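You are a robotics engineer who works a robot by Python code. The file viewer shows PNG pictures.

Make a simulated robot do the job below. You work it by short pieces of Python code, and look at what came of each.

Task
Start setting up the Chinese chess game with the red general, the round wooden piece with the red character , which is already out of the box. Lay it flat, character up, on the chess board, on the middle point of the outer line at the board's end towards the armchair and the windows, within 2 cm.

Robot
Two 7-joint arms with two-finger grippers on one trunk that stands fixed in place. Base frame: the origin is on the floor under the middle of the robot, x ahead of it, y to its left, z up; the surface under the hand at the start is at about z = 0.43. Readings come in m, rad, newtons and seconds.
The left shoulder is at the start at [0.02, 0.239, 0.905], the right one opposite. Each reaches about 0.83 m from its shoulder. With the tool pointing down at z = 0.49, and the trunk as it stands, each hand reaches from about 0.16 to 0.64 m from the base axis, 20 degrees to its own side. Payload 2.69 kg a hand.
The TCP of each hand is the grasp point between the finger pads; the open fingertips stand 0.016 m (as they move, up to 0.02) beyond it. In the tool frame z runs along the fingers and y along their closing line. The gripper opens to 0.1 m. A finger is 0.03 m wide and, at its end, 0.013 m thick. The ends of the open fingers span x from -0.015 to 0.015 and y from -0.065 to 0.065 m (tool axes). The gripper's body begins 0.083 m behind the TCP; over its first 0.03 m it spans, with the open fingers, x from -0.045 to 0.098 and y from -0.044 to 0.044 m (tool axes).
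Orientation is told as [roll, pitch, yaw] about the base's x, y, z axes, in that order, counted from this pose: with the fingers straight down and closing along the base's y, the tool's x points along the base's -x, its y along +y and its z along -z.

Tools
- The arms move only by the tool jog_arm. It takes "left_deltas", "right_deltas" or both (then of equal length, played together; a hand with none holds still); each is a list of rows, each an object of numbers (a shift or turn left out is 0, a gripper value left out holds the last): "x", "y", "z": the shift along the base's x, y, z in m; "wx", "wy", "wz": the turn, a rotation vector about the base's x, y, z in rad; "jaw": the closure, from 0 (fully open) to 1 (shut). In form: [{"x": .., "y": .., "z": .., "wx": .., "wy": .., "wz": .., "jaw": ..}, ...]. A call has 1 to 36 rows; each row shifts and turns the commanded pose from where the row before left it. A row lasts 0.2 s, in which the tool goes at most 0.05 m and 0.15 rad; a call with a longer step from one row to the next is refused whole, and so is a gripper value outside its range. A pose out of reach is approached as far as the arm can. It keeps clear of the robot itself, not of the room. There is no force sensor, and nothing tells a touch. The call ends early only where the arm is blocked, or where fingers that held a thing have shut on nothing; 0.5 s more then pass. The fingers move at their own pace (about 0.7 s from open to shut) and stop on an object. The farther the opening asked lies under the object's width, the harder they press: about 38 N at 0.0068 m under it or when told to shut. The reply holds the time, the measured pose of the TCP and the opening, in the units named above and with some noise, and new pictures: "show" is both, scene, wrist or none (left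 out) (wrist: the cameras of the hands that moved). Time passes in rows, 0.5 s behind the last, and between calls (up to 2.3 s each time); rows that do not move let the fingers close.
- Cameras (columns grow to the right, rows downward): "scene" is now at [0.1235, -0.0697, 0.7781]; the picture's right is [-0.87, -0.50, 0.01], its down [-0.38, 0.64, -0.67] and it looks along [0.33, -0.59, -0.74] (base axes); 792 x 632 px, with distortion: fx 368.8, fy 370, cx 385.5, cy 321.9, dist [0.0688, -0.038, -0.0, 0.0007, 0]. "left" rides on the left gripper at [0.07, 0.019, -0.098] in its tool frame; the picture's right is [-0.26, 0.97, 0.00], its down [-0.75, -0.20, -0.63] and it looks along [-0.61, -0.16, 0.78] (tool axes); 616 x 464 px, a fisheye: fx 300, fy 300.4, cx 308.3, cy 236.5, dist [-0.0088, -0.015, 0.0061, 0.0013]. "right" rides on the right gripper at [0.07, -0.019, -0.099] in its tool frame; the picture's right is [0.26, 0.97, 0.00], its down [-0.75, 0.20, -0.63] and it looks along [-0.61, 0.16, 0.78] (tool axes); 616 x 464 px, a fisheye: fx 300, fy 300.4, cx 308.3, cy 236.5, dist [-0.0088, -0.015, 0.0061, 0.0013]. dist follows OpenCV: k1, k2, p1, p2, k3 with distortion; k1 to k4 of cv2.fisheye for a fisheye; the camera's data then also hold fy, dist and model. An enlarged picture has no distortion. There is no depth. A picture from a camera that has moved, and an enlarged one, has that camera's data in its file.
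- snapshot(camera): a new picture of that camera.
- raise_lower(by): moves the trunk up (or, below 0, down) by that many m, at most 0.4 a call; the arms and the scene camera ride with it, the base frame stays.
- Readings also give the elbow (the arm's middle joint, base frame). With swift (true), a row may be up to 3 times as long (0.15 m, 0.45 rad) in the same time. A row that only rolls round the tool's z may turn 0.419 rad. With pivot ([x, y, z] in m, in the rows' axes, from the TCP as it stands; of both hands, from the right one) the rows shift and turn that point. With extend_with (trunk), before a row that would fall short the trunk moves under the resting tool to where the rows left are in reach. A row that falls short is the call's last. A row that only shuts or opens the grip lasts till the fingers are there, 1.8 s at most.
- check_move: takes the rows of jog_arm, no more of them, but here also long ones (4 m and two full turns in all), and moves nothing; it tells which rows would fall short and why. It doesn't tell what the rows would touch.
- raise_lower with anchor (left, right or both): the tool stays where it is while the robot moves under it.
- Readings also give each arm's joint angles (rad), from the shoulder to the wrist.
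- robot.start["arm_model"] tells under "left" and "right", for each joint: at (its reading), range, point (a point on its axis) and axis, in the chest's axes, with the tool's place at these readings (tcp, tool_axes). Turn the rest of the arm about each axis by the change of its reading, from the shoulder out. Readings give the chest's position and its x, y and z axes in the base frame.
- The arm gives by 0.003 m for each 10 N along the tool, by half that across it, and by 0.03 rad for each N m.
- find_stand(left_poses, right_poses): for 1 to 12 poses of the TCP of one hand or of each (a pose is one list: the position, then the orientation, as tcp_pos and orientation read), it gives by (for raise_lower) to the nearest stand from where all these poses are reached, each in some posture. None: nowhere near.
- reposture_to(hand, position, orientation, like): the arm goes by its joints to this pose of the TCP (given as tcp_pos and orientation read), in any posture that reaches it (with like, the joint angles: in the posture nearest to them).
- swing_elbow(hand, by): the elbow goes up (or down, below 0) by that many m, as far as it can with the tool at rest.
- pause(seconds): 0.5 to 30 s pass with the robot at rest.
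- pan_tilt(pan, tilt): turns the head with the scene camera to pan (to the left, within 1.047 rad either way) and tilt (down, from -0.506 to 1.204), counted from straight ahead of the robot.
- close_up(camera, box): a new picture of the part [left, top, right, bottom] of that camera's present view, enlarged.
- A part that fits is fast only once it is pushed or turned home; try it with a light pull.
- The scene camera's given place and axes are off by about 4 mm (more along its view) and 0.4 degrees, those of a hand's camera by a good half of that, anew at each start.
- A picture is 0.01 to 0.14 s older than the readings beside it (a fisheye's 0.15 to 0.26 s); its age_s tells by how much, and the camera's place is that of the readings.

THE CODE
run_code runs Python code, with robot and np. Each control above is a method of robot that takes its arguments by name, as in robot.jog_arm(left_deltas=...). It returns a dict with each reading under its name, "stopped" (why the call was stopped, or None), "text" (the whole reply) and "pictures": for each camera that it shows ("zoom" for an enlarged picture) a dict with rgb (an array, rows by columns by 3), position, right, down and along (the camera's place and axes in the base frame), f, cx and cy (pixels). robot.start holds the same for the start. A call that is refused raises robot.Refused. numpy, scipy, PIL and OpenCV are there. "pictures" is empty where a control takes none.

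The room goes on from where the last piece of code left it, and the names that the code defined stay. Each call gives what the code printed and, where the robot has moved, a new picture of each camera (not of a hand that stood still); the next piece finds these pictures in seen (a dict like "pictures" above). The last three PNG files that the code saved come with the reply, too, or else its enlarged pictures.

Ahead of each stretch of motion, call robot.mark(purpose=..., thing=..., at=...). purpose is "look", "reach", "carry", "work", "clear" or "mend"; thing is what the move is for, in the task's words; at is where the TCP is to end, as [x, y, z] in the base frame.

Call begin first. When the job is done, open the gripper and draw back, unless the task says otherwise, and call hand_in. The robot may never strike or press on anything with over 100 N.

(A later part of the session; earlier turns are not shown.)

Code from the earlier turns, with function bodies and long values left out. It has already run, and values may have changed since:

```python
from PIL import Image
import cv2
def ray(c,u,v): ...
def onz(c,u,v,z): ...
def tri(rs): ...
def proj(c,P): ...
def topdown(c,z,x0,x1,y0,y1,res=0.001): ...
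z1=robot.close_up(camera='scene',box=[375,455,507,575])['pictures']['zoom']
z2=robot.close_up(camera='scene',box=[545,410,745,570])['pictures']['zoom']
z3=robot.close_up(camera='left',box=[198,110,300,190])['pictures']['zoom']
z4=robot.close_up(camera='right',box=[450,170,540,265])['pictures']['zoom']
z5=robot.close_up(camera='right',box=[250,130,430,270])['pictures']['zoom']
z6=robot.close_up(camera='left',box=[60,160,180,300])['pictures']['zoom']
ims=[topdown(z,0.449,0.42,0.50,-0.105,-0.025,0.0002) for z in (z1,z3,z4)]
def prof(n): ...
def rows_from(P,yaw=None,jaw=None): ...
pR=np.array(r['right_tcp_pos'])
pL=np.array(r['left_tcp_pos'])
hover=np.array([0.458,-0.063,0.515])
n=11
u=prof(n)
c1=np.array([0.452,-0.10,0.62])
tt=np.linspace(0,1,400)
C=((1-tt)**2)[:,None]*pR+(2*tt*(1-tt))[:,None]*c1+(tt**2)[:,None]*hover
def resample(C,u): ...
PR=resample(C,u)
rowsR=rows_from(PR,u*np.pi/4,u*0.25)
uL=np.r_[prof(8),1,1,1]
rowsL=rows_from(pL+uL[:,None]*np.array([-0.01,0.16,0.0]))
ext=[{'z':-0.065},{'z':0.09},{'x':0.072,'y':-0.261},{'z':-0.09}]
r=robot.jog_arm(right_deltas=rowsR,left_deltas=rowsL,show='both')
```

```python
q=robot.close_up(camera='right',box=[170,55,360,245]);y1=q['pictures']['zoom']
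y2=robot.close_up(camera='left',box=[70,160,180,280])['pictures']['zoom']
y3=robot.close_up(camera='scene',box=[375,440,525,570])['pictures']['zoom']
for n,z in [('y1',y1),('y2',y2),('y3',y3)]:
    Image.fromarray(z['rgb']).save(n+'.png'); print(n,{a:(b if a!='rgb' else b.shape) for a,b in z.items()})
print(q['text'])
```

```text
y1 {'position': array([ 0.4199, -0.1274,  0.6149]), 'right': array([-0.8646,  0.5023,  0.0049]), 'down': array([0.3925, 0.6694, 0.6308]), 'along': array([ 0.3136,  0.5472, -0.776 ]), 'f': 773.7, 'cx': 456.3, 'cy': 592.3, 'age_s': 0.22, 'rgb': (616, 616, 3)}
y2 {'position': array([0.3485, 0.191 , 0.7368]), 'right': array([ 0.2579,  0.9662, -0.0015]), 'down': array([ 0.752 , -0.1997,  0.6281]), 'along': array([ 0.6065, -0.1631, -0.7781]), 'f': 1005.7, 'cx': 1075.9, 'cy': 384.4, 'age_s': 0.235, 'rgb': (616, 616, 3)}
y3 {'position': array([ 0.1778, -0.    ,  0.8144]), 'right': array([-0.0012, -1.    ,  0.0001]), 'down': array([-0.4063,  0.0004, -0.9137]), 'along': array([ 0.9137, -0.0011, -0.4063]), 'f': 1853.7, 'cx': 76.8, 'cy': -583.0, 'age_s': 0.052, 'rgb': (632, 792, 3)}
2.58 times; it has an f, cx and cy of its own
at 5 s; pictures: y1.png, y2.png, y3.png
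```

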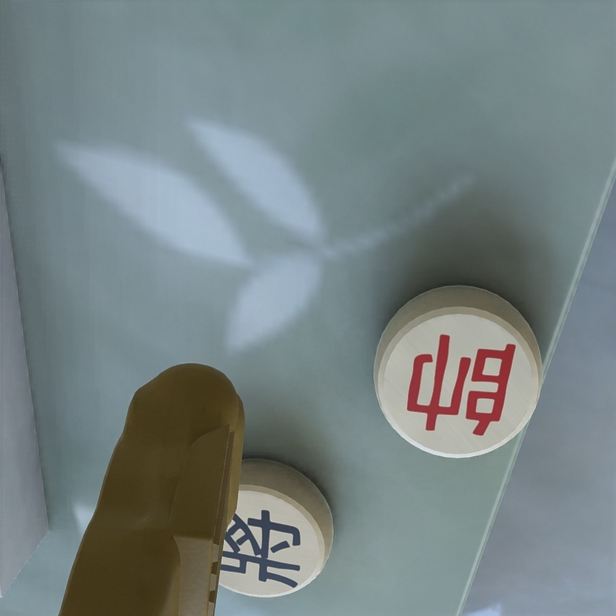

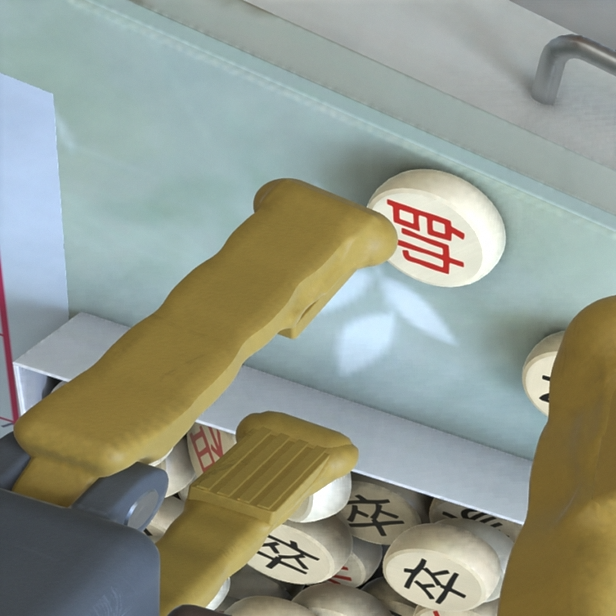

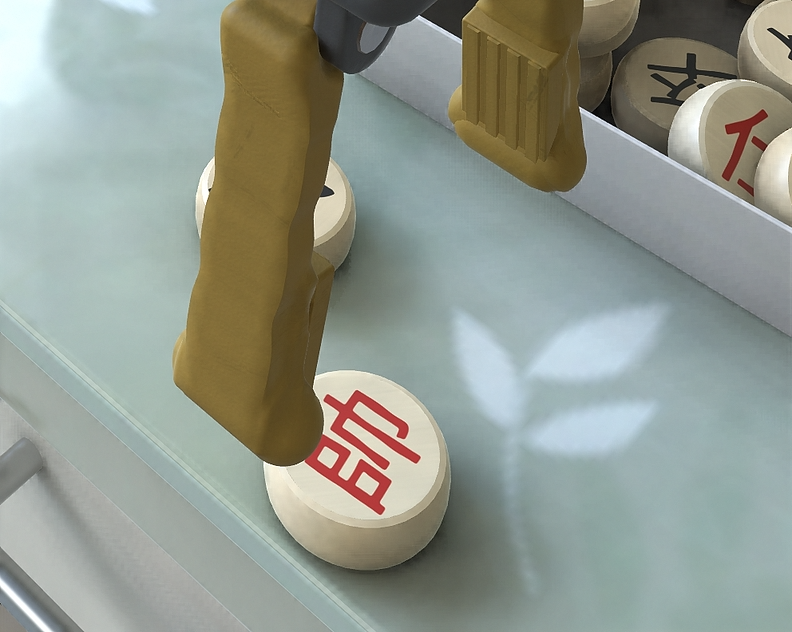

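```python
from scipy.optimize import least_squares
from scipy.spatial.transform import Rotation as Ro
cams={'z1':(z1,0),'z2':(z2,0),'y3':(y3,0),'z3':(z3,1),'z6':(z6,1),'y2':(y2,1),'z4':(z4,2),'z5':(z5,2),'y1':(y1,2)}
obs={
'mid':('t',{'z2':(388,317),'z5':(189,312),'z6':(356,355)}),
'pal':('t',{'z2':(571,406),'z5':(121,214),'z6':(233,313)}),
'palA':('t',{'z2':(344,410),'z5':(301,254),'z6':(366,277)}),
'palB':('t',{'z2':(426,233),'z5':(86,364),'z6':(347,424)}),
'btn':(None,{'z2':(184,444),'z5':(547,253),'z6':(416,201),'y2':(14,362)}),
'bbn':('t',{'z2':(164,524),'z5':(520,211),'z6':(458,160),'y2':(80,313)}),
'btf':(None,{'z2':(357,99),'z5':(96,475),'z6':(379,512)}),
'c1':('p',{'z1':(368,351),'z3':(372,391),'z4':(287,301),'y1':(430,430),'y2':(464,264)}),
'c2':('p',{'z1':(429,476),'z3':(273,265),'z4':(334,215),'y1':(513,345),'y2':(387,199)}),
'c3':('p',{'z1':(469,418),'z3':(251,341),'z4':(272,245),'y1':(445,335)}),
'c4':('p',{'z1':(338,393),'z3':(388,336),'z4':(333,279),'y1':(479,434),'y2':(464,236)}),
'l1':('l',{'z1':(509,256),'z3':(282,556),'z4':(82,340),'y1':(229,351),'y2':(457,344)}),
'l2':('l',{'z1':(729,356),'z3':(46,498),'z4':(11,247),'y1':(188,120)}),
}
def adj(c,p):
    A=np.stack([c['right'],c['down'],c['along']],1)
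    B=A@Ro.from_rotvec(p[3:]).as_matrix()
    d=dict(c);d['position']=c['position']+A@p[:3];d['right'],d['down'],d['along']=B.T
    return d
def BA():
    names=list(obs)
    P0=np.array([tri([ray(cams[k][0],*uv) for k,uv in obs[n][1].items()])[0] for n in names])
    sig=np.array([[.003,.003,.005,.005,.005,.005],[.0018,.0018,.003,.003,.003,.003],[.0018,.0018,.003,.003,.003,.003]])
    def res(x):
        cp=x[:18].reshape(3,6);zt,zp=x[18:20];P=x[20:].reshape(-1,3);o=list((cp/sig).ravel())
        cc={k:adj(c,cp[i]) for k,(c,i) in cams.items()}
        for n,p in zip(names,P):
            t,ob=obs[n]
            for k,uv in ob.items(): o+=list((proj(cc[k],p)-uv)/(5 if t=='l' else 2))
            if t in('t','l'):o.append((p[2]-zt)/0.0005)
            if t=='p':o.append((p[2]-zp)/0.0003)
        return np.array(o)
    sol=least_squares(res,np.r_[np.zeros(18),0.43,0.447,P0.ravel()],x_scale=0.001)
    sd=np.sqrt(np.diag(np.linalg.inv(sol.jac.T@sol.jac)))
    print(sol.cost,sol.x[:18].reshape(3,6),'zt,zp',sol.x[18:20],sd[18:20])
    for n,p in zip(names,sol.x[20:].reshape(-1,3)):print(n,p)
    return sol.x[:18].reshape(3,6),sol.x[18],sol.x[19],dict(zip(names,sol.x[20:].reshape(-1,3)))
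cp,zt,zp,PT=BA()
for n,uv in [('z1',(403,403)),('z3',(319,339)),('z4',(300,263)),('y1',(460,384))]:
    print(n,onz(adj(cams[n][0],cp[cams[n][1]]),*uv,zp))
ims=[topdown(adj(cams[n][0],cp[cams[n][1]]),zp,0.428,0.488,-0.093,-0.033,0.0002) for n in ('z1','z3','z4','y1')]
for im in ims:
    cv2.circle(im,(150,150),90,(0,0,255),1);cv2.circle(im,(150,150),100,(0,255,0),1)
Image.fromarray(np.hstack(ims)).save('pc.png')
```

```text
26.069380473443267 [[-0.      0.0004 -0.0016  0.0027 -0.0078 -0.0071]
 [ 0.0008 -0.0039 -0.0025  0.0038  0.0045 -0.0068]
 [-0.0006  0.0007 -0.005  -0.0032  0.0031 -0.0017]] zt,zp [0.43   0.4452] [0.0022 0.0019]
mid [ 0.5306 -0.3224  0.4299]
pal [ 0.4975 -0.357   0.4299]
palA [ 0.4955 -0.288   0.43  ]
palB [ 0.5661 -0.357   0.4299]
btn [ 0.4577 -0.2153  0.4617]
bbn [ 0.4577 -0.2166  0.4304]
btf [ 0.598  -0.3442  0.4602]
c1 [ 0.4689 -0.0546  0.4451]
c2 [ 0.4412 -0.0633  0.4453]
c3 [ 0.4539 -0.0732  0.4452]
c4 [ 0.4591 -0.0476  0.4452]
l1 [ 0.5054 -0.0917  0.43  ]
l2 [ 0.4802 -0.1346  0.4301]
z1 [ 0.457  -0.0604  0.4452]
z3 [ 0.4568 -0.0606  0.4452]
z4 [ 0.457  -0.0609  0.4452]
y1 [ 0.4566 -0.0612  0.4452]
at 5 s; pictures: pc.png
```

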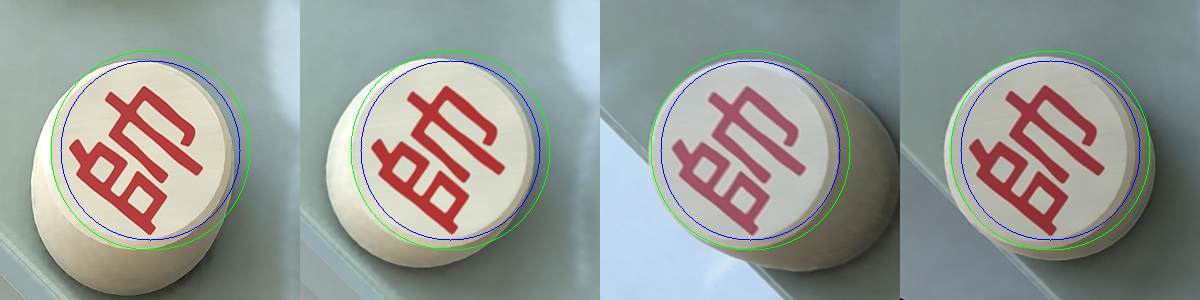

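```python
A={k:adj(c,cp[i]) for k,(c,i) in cams.items()}
p,e=tri([ray(A['y3'],283,425),ray(A['y2'],281,206)]);print(p,e, 40/1853.7*((p-A['y3']['position'])@A['y3']['along']))
p2,e=tri([ray(A['y3'],552,158),ray(A['y2'],258,433),ray(A['y1'],194,414)]);print(p2,e,50/773.7*((p2-A['y1']['position'])@A['y1']['along']))
p3,e=tri([ray(A['y3'],208,357),ray(A['y2'],371,239)]);print(p3,e)
p4,e=tri([ray(A['y3'],480,110),ray(A['y2'],337,454)]);print(p4,e)
print((p+p2+p3+p4)/4,r['right_tcp_pos'])
```

```text
[ 0.4148 -0.037   0.506 ] [0.0001, 0.0001] 0.007394080187957864
[ 0.4809 -0.102   0.5054] [0.0006, 0.0014, 0.0018] 0.007934966030877868
[ 0.4304 -0.0239  0.5037] [0.0005, 0.0005]
[ 0.4958 -0.0889  0.5024] [0.001, 0.001]
[ 0.4555 -0.063   0.5044] [0.4568, -0.0627, 0.5151]
at 5 s; pictures: none, as the robot has not moved
```

```python
g=np.array([0.457,-0.0608,0.4513])
robot.mark(purpose="reach",thing="the red general",at=g.tolist())
p0=np.array(r['right_tcp_pos']);u=prof(5)
rows=rows_from(p0+u[:,None]*(g-p0))+[{'x':0.0},{'jaw':1.0}]
r=robot.jog_arm(right_deltas=rows,show='both')
print(r['text'])
w1=robot.close_up(camera='right',box=[210,110,400,290])['pictures']['zoom']
w2=robot.close_up(camera='scene',box=[375,455,507,575])['pictures']['zoom']
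```

```text
clock: 8.1
left_tcp_pos: [0.418, 0.1717, 0.6375]
left_orientation: [-0.002, 0.004, -0.001]
left_grip_width: 0.1
left_joint angles: [2.032, 0.56, 0.801, 1.965, 1.766, 0.965, -1.944]
left_elbow: [0.2827, 0.3929, 1.0111]
right_tcp_pos: [0.4563, -0.0617, 0.4522]
right_orientation: [0.004, 0.0, 0.783]
right_grip_width: 0.0404
right_joint angles: [1.745, -0.298, 0.185, 1.363, -0.367, -0.386, -0.117]
right_elbow: [0.3286, -0.1394, 0.9306]
right joints allow a turn about the tool's z of: [0.524, -3.316]
trunk travel left (down, up): [-0.132, 0.558]
chest position: [0.0149, -0.0002, 0.9043]
chest axes: [[0.9998, 0.0001, -0.0174], [-0.0001, 1.0, 0.0], [0.0174, 0.0, 0.9998]]
head pan, tilt: [-0.002, 0.401]
at 8 s; pictures: scene, right, 021_zoom.png, 022_zoom.png
```

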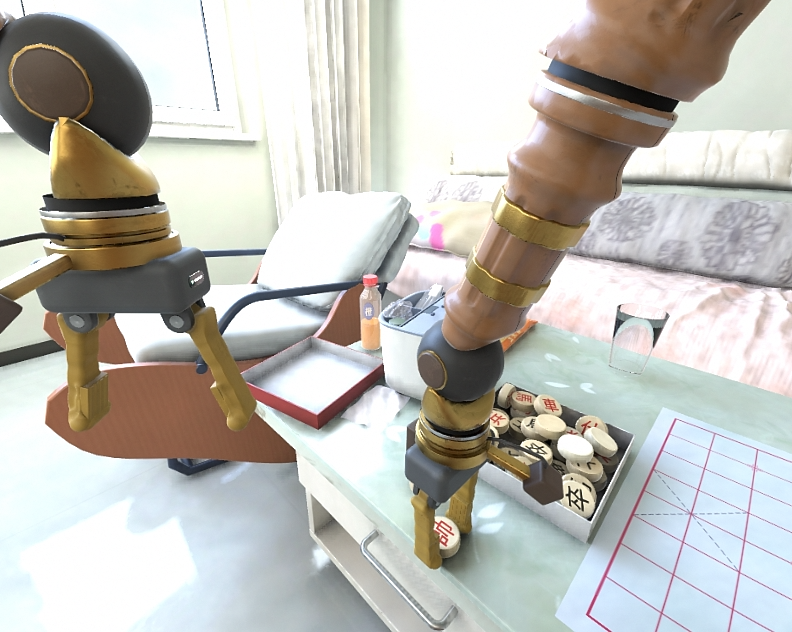

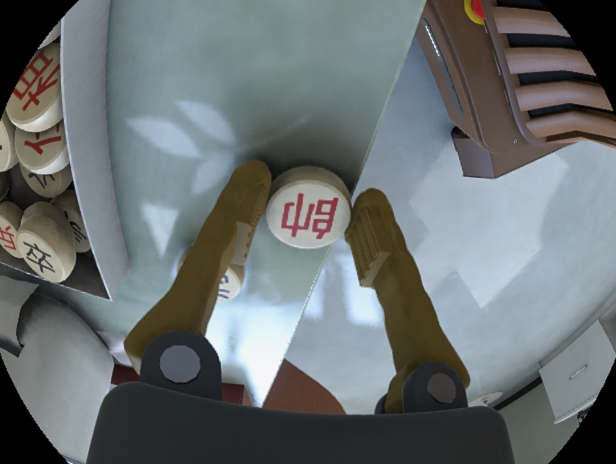

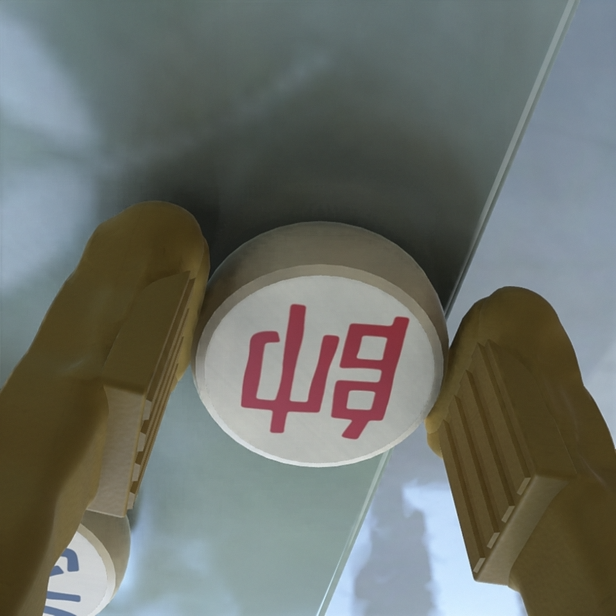

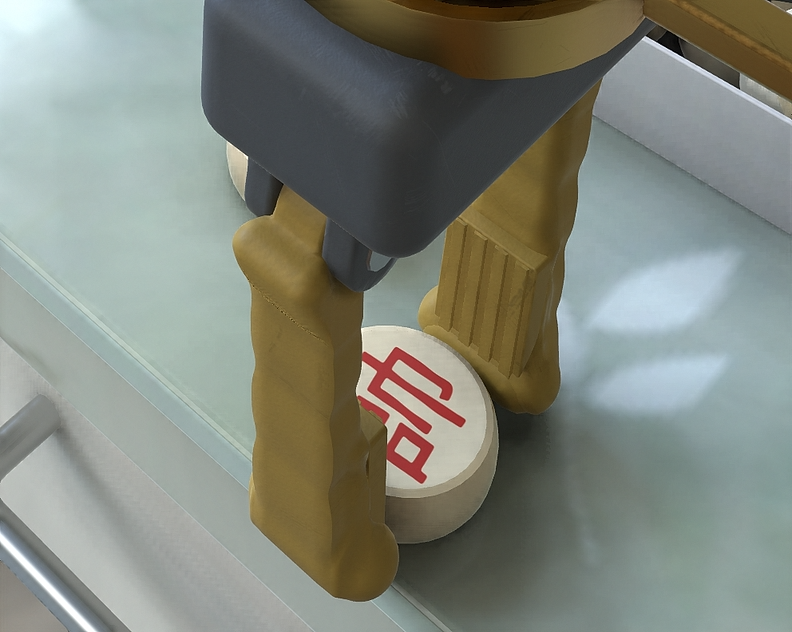

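```python
print('white',tri([ray(A['z2'],127,141),ray(A['z5'],362,476),ray(A['z6'],497,432)]))
print('tilted',tri([ray(A['z2'],232,118),ray(A['z5'],235,478),ray(A['z6'],447,474)]))
print('zu',tri([ray(A['z2'],125,352),ray(A['z5'],506,328),ray(A['z6'],470,272)]))
gp=np.array(r['right_tcp_pos'])
pc=onz(adj(w1,cp[2]),321,370,zp);print('piece',pc,'offset',pc-gp)
T=np.array([0.530,-0.3232])
hv=np.array([T[0],T[1],0.50])
from scipy.interpolate import BSpline
ctrl=np.array([gp,gp+[0,0,0.05],gp+[0.003,-0.02,0.105],[0.485,-0.20,0.562],[0.524,-0.315,0.56],hv+[0,0,0.03],hv])
k=3;kn=np.r_[[0]*k,np.linspace(0,1,len(ctrl)-k+1),[1]*k]
C=BSpline(kn,ctrl,k)(np.linspace(0,1,500))
P=resample(C,prof(16));print(P,np.linalg.norm(np.diff(P,axis=0),axis=1))
rowsC=rows_from(P)
print(robot.check_move(right_deltas=rowsC+[{'z':-0.048}])['text'])
```

```text
white (array([ 0.5584, -0.2444,  0.4739]), [0.0015, 0.0009, 0.002])
tilted (array([ 0.5799, -0.29  ,  0.466 ]), [0.0004, 0.0001, 0.0003])
zu (array([ 0.4891, -0.2147,  0.4612]), [0.0013, 0.0002, 0.0012])
piece [ 0.458  -0.0602  0.4452] offset [ 0.0017  0.0015 -0.007 ]
[[ 0.4563 -0.0617  0.4522]
 [ 0.4563 -0.0617  0.4565]
 [ 0.4564 -0.0621  0.4686]
 [ 0.4567 -0.0639  0.4873]
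 [ 0.4576 -0.0696  0.5109]
 [ 0.4605 -0.0845  0.5351]
 [ 0.466  -0.1116  0.5511]
 [ 0.4733 -0.1444  0.5581]
 [ 0.4817 -0.1788  0.5604]
 [ 0.4911 -0.2131  0.561 ]
 [ 0.5011 -0.246   0.5604]
 [ 0.5113 -0.2764  0.5579]
 [ 0.5208 -0.3026  0.5508]
 [ 0.5275 -0.3186  0.5345]
 [ 0.5296 -0.3226  0.5163]
 [ 0.53   -0.3232  0.5043]
 [ 0.53   -0.3232  0.5   ]] [0.0043 0.0121 0.0188 0.0243 0.0286 0.0319 0.0344 0.0355 0.0355 0.0344
 0.0322 0.0287 0.0238 0.0187 0.0121 0.0043]
every row is in reach
at 8 s; pictures: scene
```

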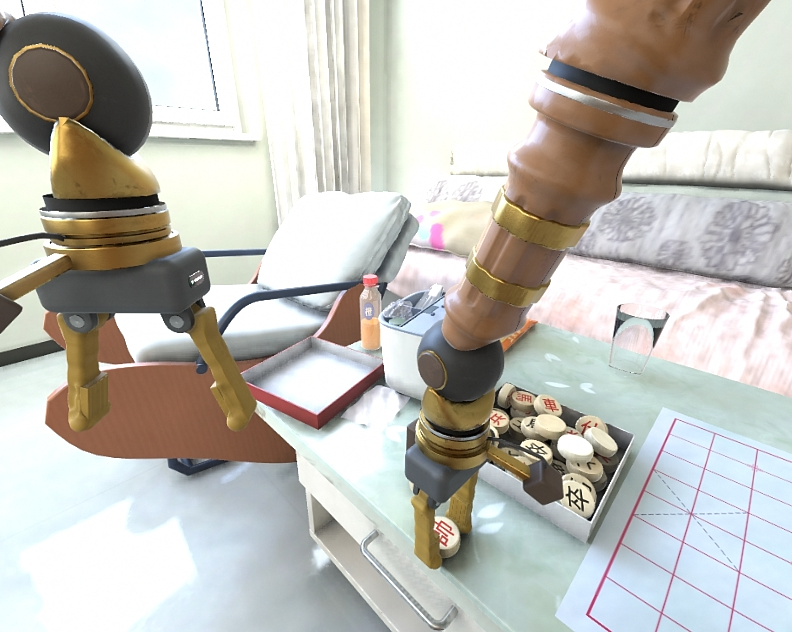

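```python
hv=np.array([T[0]-0.0017,T[1]-0.0015,0.495])
ctrl=np.array([gp,gp+[0,0,0.045],gp+[0.003,-0.02,0.088],[0.48,-0.20,0.545],[0.520,-0.318,0.543],hv+[0,0,0.025],hv])
C=BSpline(kn,ctrl,k)(np.linspace(0,1,500))
rowsC=rows_from(resample(C,prof(14)))
robot.mark(purpose="carry",thing="the red general",at=[float(hv[0]),float(hv[1]),0.452])
r=robot.jog_arm(right_deltas=rowsC,show='both')
print(r['text'])
v1=robot.close_up(camera='right',box=[170,60,440,330])['pictures']['zoom']
v2=robot.close_up(camera='scene',box=[545,410,745,570])['pictures']['zoom']
```

```text
clock: 11.4
left_tcp_pos: [0.418, 0.1717, 0.6376]
left_orientation: [-0.002, 0.002, 0.001]
left_grip_width: 0.1
left_joint angles: [2.032, 0.56, 0.801, 1.965, 1.766, 0.965, -1.944]
left_elbow: [0.2827, 0.3929, 1.0111]
right_tcp_pos: [0.5289, -0.3239, 0.4957]
right_orientation: [0.004, -0.002, 0.783]
right_grip_width: 0.0399
right_joint angles: [1.78, 0.323, 0.197, 1.23, -0.471, -0.585, -0.66]
right_elbow: [0.3268, -0.3354, 0.9394]
right joints allow a turn about the tool's z of: [4.538, -2.618]
trunk travel left (down, up): [-0.132, 0.558]
chest position: [0.0149, -0.0002, 0.9044]
chest axes: [[0.9998, 0.0001, -0.0173], [-0.0001, 1.0, 0.0], [0.0173, 0.0, 0.9998]]
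head pan, tilt: [-0.002, 0.401]
at 11 s; pictures: scene, right, 027_zoom.png, 028_zoom.png
```

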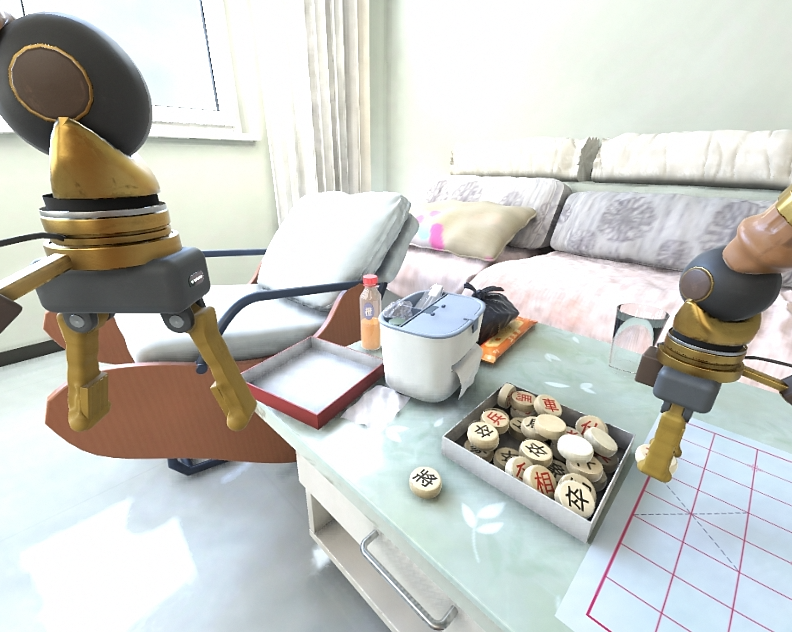

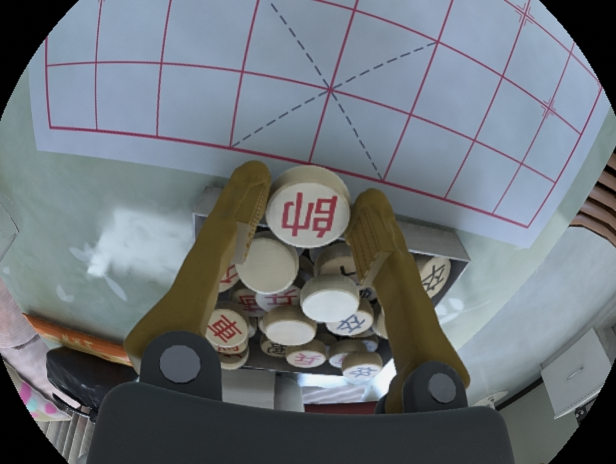

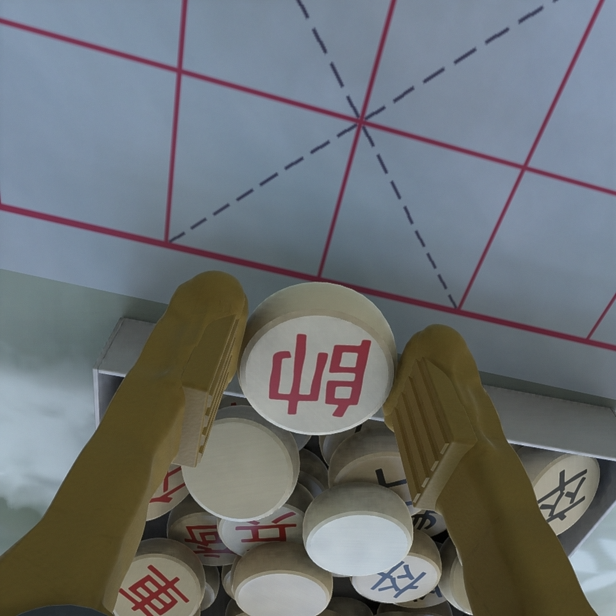

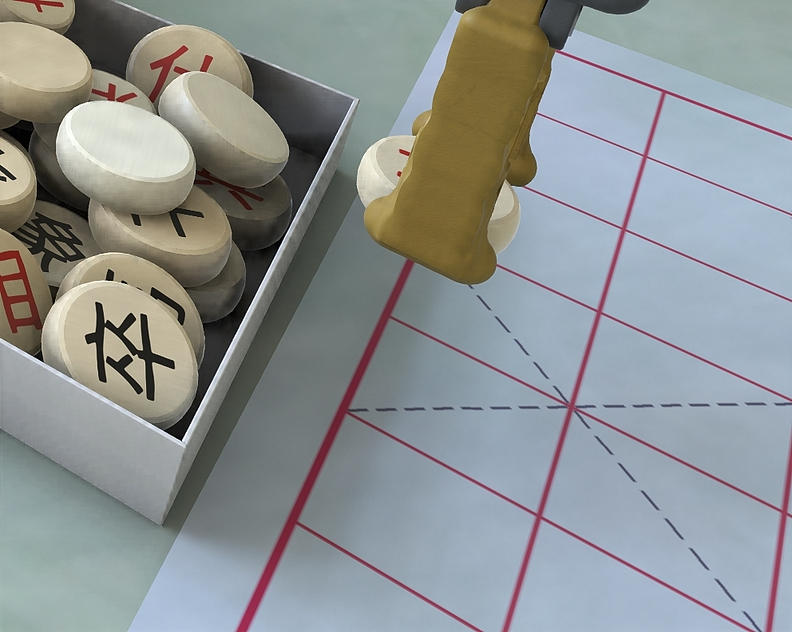

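```python
cams['v1']=(v1,2)
obs['mid'][1]['v1']=(320,277);obs['pal'][1]['v1']=(361,122);obs['palA'][1]['v1']=(458,310);obs['palB'][1]['v1']=(168,244);obs['btf'][1]['v1']=(94,369)
cp,zt,zp,PT=BA()
tp=np.array(r['right_tcp_pos'])
a=adj(v1,cp[2])
m=onz(a,320,277,zt);pcc=onz(a,316,376,tp[2]-0.007)
print('mid',m,'piece',pcc,'diff',m-pcc)
d=PT['btf']-PT['btn'];nrm=np.array([-d[1],d[0],0]);nrm/=np.linalg.norm(nrm)
print('to wall',(m-PT['btn'])@nrm,(pcc-PT['btn'])@nrm)
# tilt of the piece in hand: compare with the view at the grasp
def inhand(c,tcp):
    return topdown(adj(c,cp[2]),tcp[2]-0.007,tcp[0]-0.04,tcp[0]+0.04,tcp[1]-0.04,tcp[1]+0.04,0.00016)[:499,:499]
Image.fromarray(np.hstack([inhand(w1,gp),inhand(v1,tp)])).save('ih.png')
```

```text
29.18260784577593 [[ 0.0007  0.0004 -0.0023  0.0021 -0.0073 -0.0075]
 [-0.0002 -0.0042 -0.0039  0.0047  0.0031 -0.0067]
 [ 0.0006  0.0001 -0.0056 -0.0024  0.0031 -0.0016]] zt,zp [0.4323 0.4467] [0.0017 0.0017]
mid [ 0.5277 -0.3218  0.4322]
pal [ 0.4948 -0.356   0.4323]
palA [ 0.4928 -0.2877  0.4322]
palB [ 0.5629 -0.3558  0.4323]
btn [ 0.4555 -0.2154  0.4635]
bbn [ 0.4554 -0.2166  0.4325]
btf [ 0.5942 -0.343   0.4627]
c1 [ 0.4669 -0.0554  0.4466]
c2 [ 0.4393 -0.0641  0.4467]
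c3 [ 0.4519 -0.0739  0.4467]
c4 [ 0.4571 -0.0484  0.4467]
l1 [ 0.5029 -0.0923  0.4322]
l2 [ 0.4778 -0.1349  0.4323]
mid [ 0.5273 -0.322   0.4323] piece [ 0.5285 -0.3231  0.4887] diff [-0.0012  0.0012 -0.0564]
to wall -0.029783747920617793 -0.029829319676210754
at 11 s; pictures: ih.png
```

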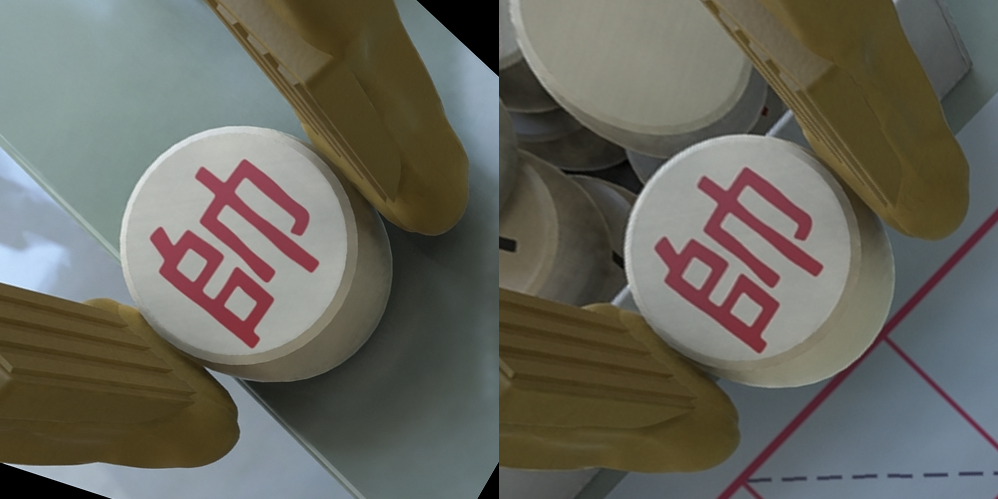

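```python
g2=np.array([tp[0]-0.0014,tp[1]+0.0008,0.4527])
robot.mark(purpose="carry",thing="the red general",at=g2.tolist())
u=np.array([0,0.16,0.5,0.8,0.95,1.0])
r=robot.jog_arm(right_deltas=rows_from(tp+u[:,None]*(g2-tp)),show='none')
print(r['text'])
t1=robot.close_up(camera='right',box=[170,60,440,330])['pictures']['zoom']
t2=robot.close_up(camera='scene',box=[545,410,745,570])['pictures']['zoom']
```

```text
clock: 12.8
left_tcp_pos: [0.4179, 0.1718, 0.6376]
left_orientation: [-0.002, 0.002, 0.001]
left_grip_width: 0.1
left_joint angles: [2.032, 0.56, 0.801, 1.965, 1.766, 0.965, -1.944]
left_elbow: [0.2827, 0.3929, 1.0111]
right_tcp_pos: [0.5273, -0.3231, 0.4548]
right_orientation: [0.004, -0.002, 0.783]
right_grip_width: 0.0399
right_joint angles: [1.655, 0.309, 0.222, 1.122, -0.459, -0.565, -0.679]
right_elbow: [0.328, -0.3286, 0.9009]
right joints allow a turn about the tool's z of: [4.363, -2.618]
trunk travel left (down, up): [-0.132, 0.558]
chest position: [0.0148, -0.0001, 0.9044]
chest axes: [[0.9999, 0.0001, -0.0173], [-0.0001, 1.0, 0.0], [0.0173, 0.0, 0.9999]]
head pan, tilt: [-0.002, 0.401]
at 13 s; pictures: scene, right, 031_zoom.png, 032_zoom.png
```

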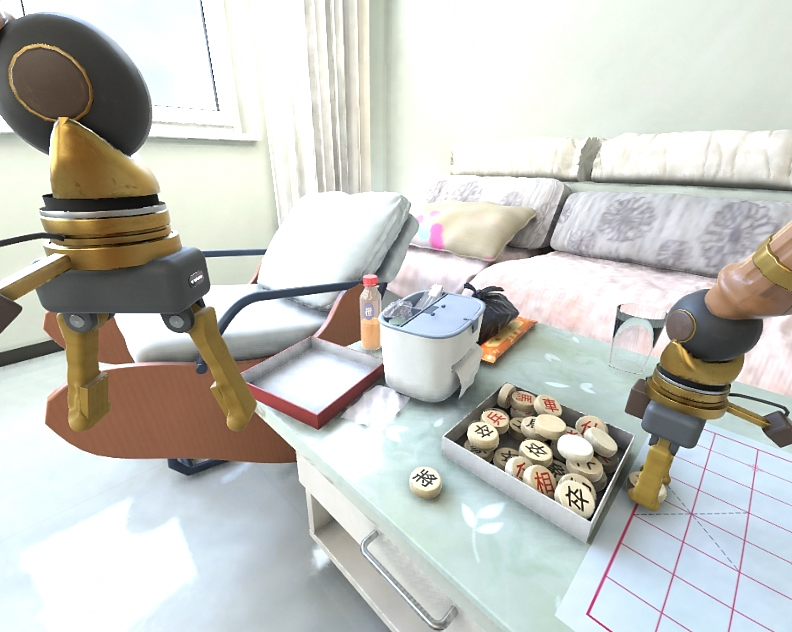

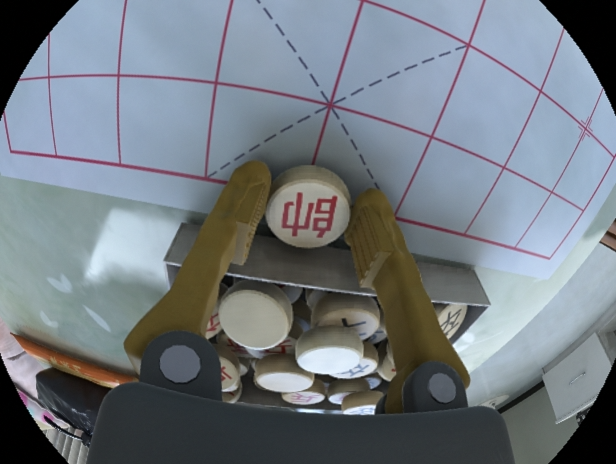

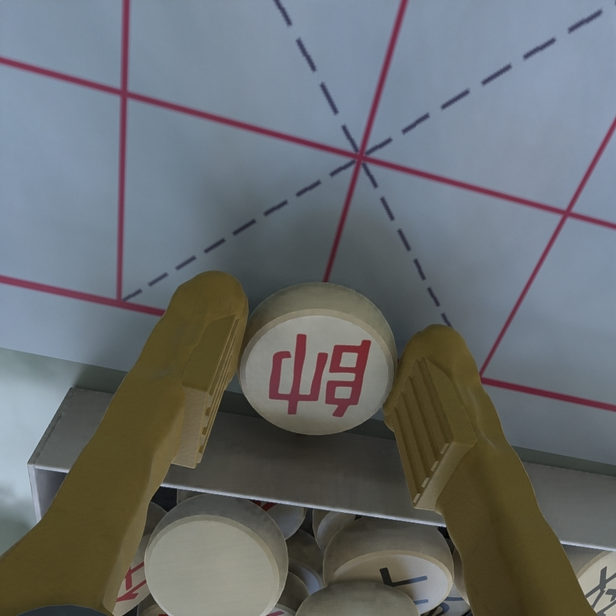

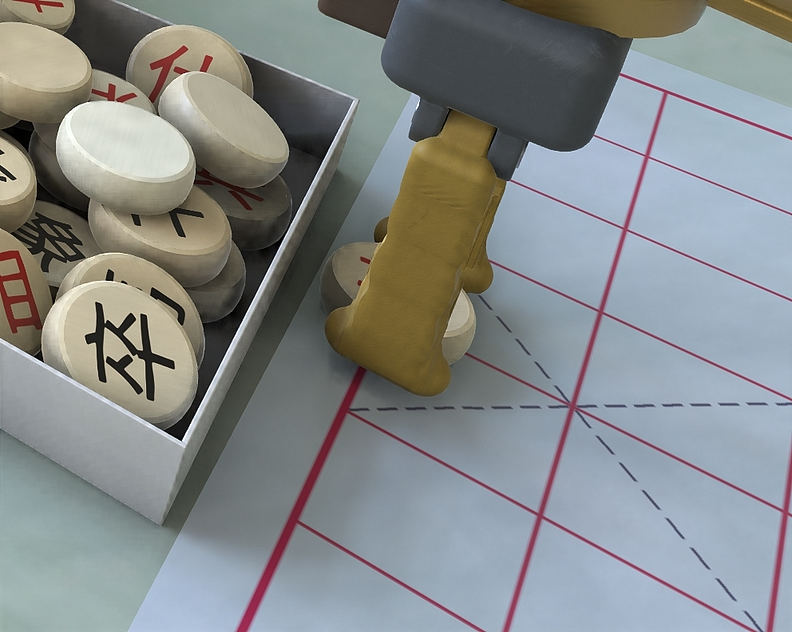

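```python
p0=np.array(r['right_tcp_pos']);e=p0+np.array([-0.045,-0.045,0.15])
robot.mark(purpose="clear",thing="the red general",at=e.tolist())
tt=np.linspace(0,1,300);c1=p0+np.array([0,0,0.10])
C=((1-tt)**2)[:,None]*p0+(2*tt*(1-tt))[:,None]*c1+(tt**2)[:,None]*e
u=prof(7)
rows=[{'jaw':0.35}]+rows_from(resample(C,u),None,0.35*(1-u))
r=robot.jog_arm(right_deltas=rows,show='none')
print(r['text'])
f1=robot.close_up(camera='right',box=[220,70,400,250])['pictures']['zoom']
f2=robot.close_up(camera='scene',box=[545,410,745,570])['pictures']['zoom']
```

```text
clock: 15.1
left_tcp_pos: [0.4179, 0.1717, 0.6375]
left_orientation: [-0.002, 0.004, -0.001]
left_grip_width: 0.1
left_joint angles: [2.032, 0.56, 0.801, 1.965, 1.766, 0.965, -1.944]
left_elbow: [0.2827, 0.3929, 1.0111]
right_tcp_pos: [0.4827, -0.3681, 0.6034]
right_orientation: [0.005, -0.001, 0.78]
right_grip_width: 0.0985
right_joint angles: [2.173, 0.459, 0.075, 1.597, -0.562, -0.6, -0.651]
right_elbow: [0.2757, -0.3795, 1.048]
right joints allow a turn about the tool's z of: [4.712, -2.618]
trunk travel left (down, up): [-0.132, 0.558]
chest position: [0.0148, -0.0002, 0.9044]
chest axes: [[0.9999, 0.0001, -0.0173], [-0.0001, 1.0, 0.0], [0.0173, 0.0, 0.9999]]
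head pan, tilt: [-0.002, 0.401]
at 15 s; pictures: scene, right, 035_zoom.png, 036_zoom.png
```

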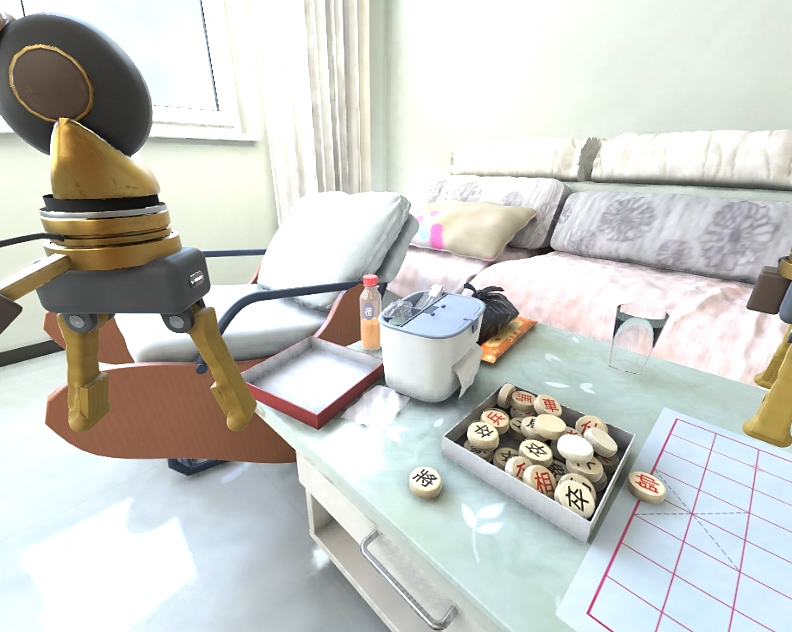

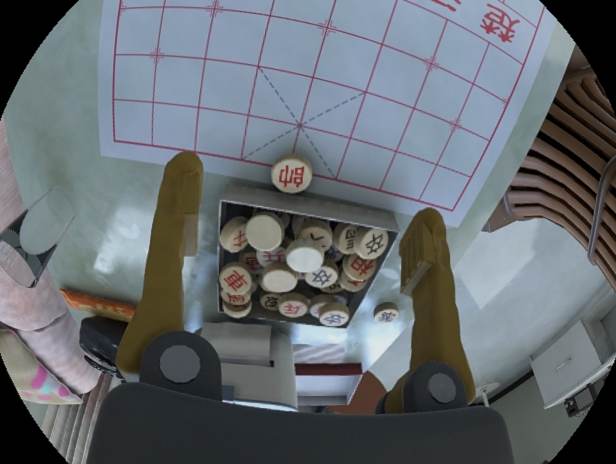

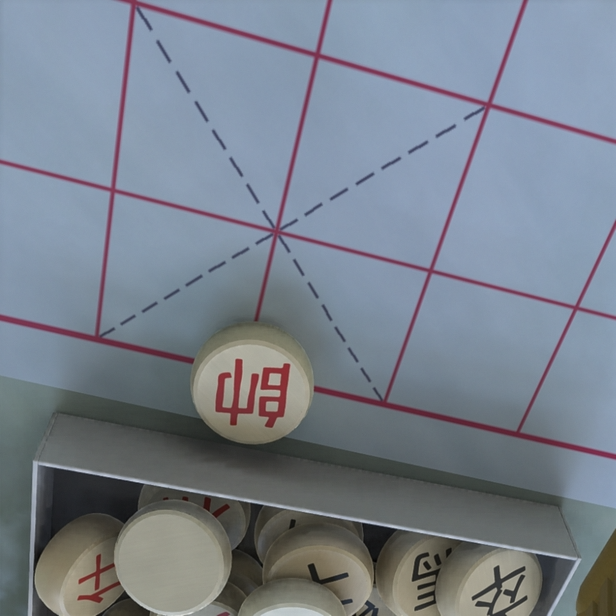

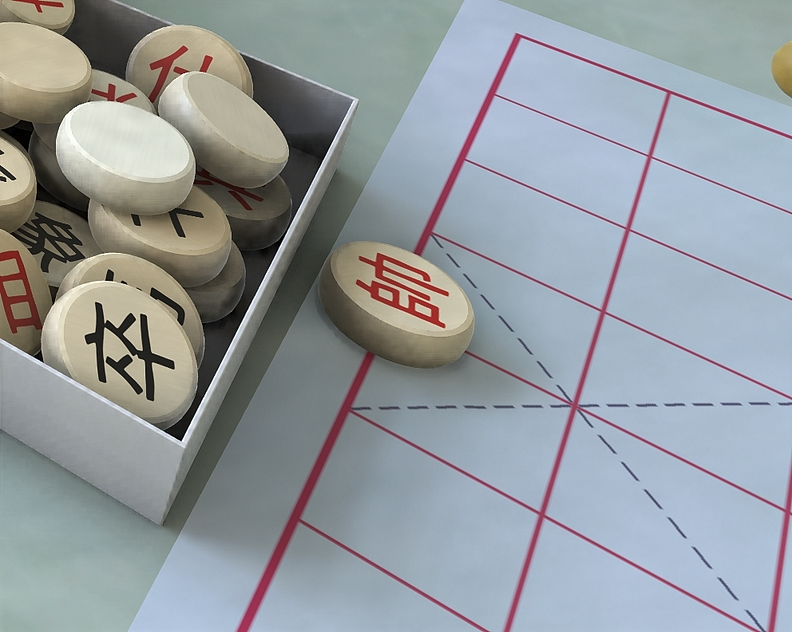

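```python
a1=adj(f1,cp[2]);a2=adj(f2,cp[0])
m1=(onz(a1,98,337,zt)+onz(a1,386,403,zt))/2;m2=(onz(a2,347,409,zt)+onz(a2,430,233,zt))/2
print('right cam',onz(a1,252,392,zt+0.015)-m1,'scene',onz(a2,401,288,zt+0.015)-m2)
print(tri([ray(a1,252,392),ray(a2,401,288)]))
print('board shift',onz(a2,575,405,zt)-onz(a2,571,406,zt))
```

```text
right cam [-0.0023  0.0013  0.015 ] scene [-0.0032  0.0031  0.015 ]
(array([ 0.5265, -0.3222,  0.4447]), [0.0005, 0.0005])
board shift [ 0.0004 -0.0014  0.    ]
at 15 s; pictures: none, as the robot has not moved
```

Request:
hand_in()

```text
Handed in.
```

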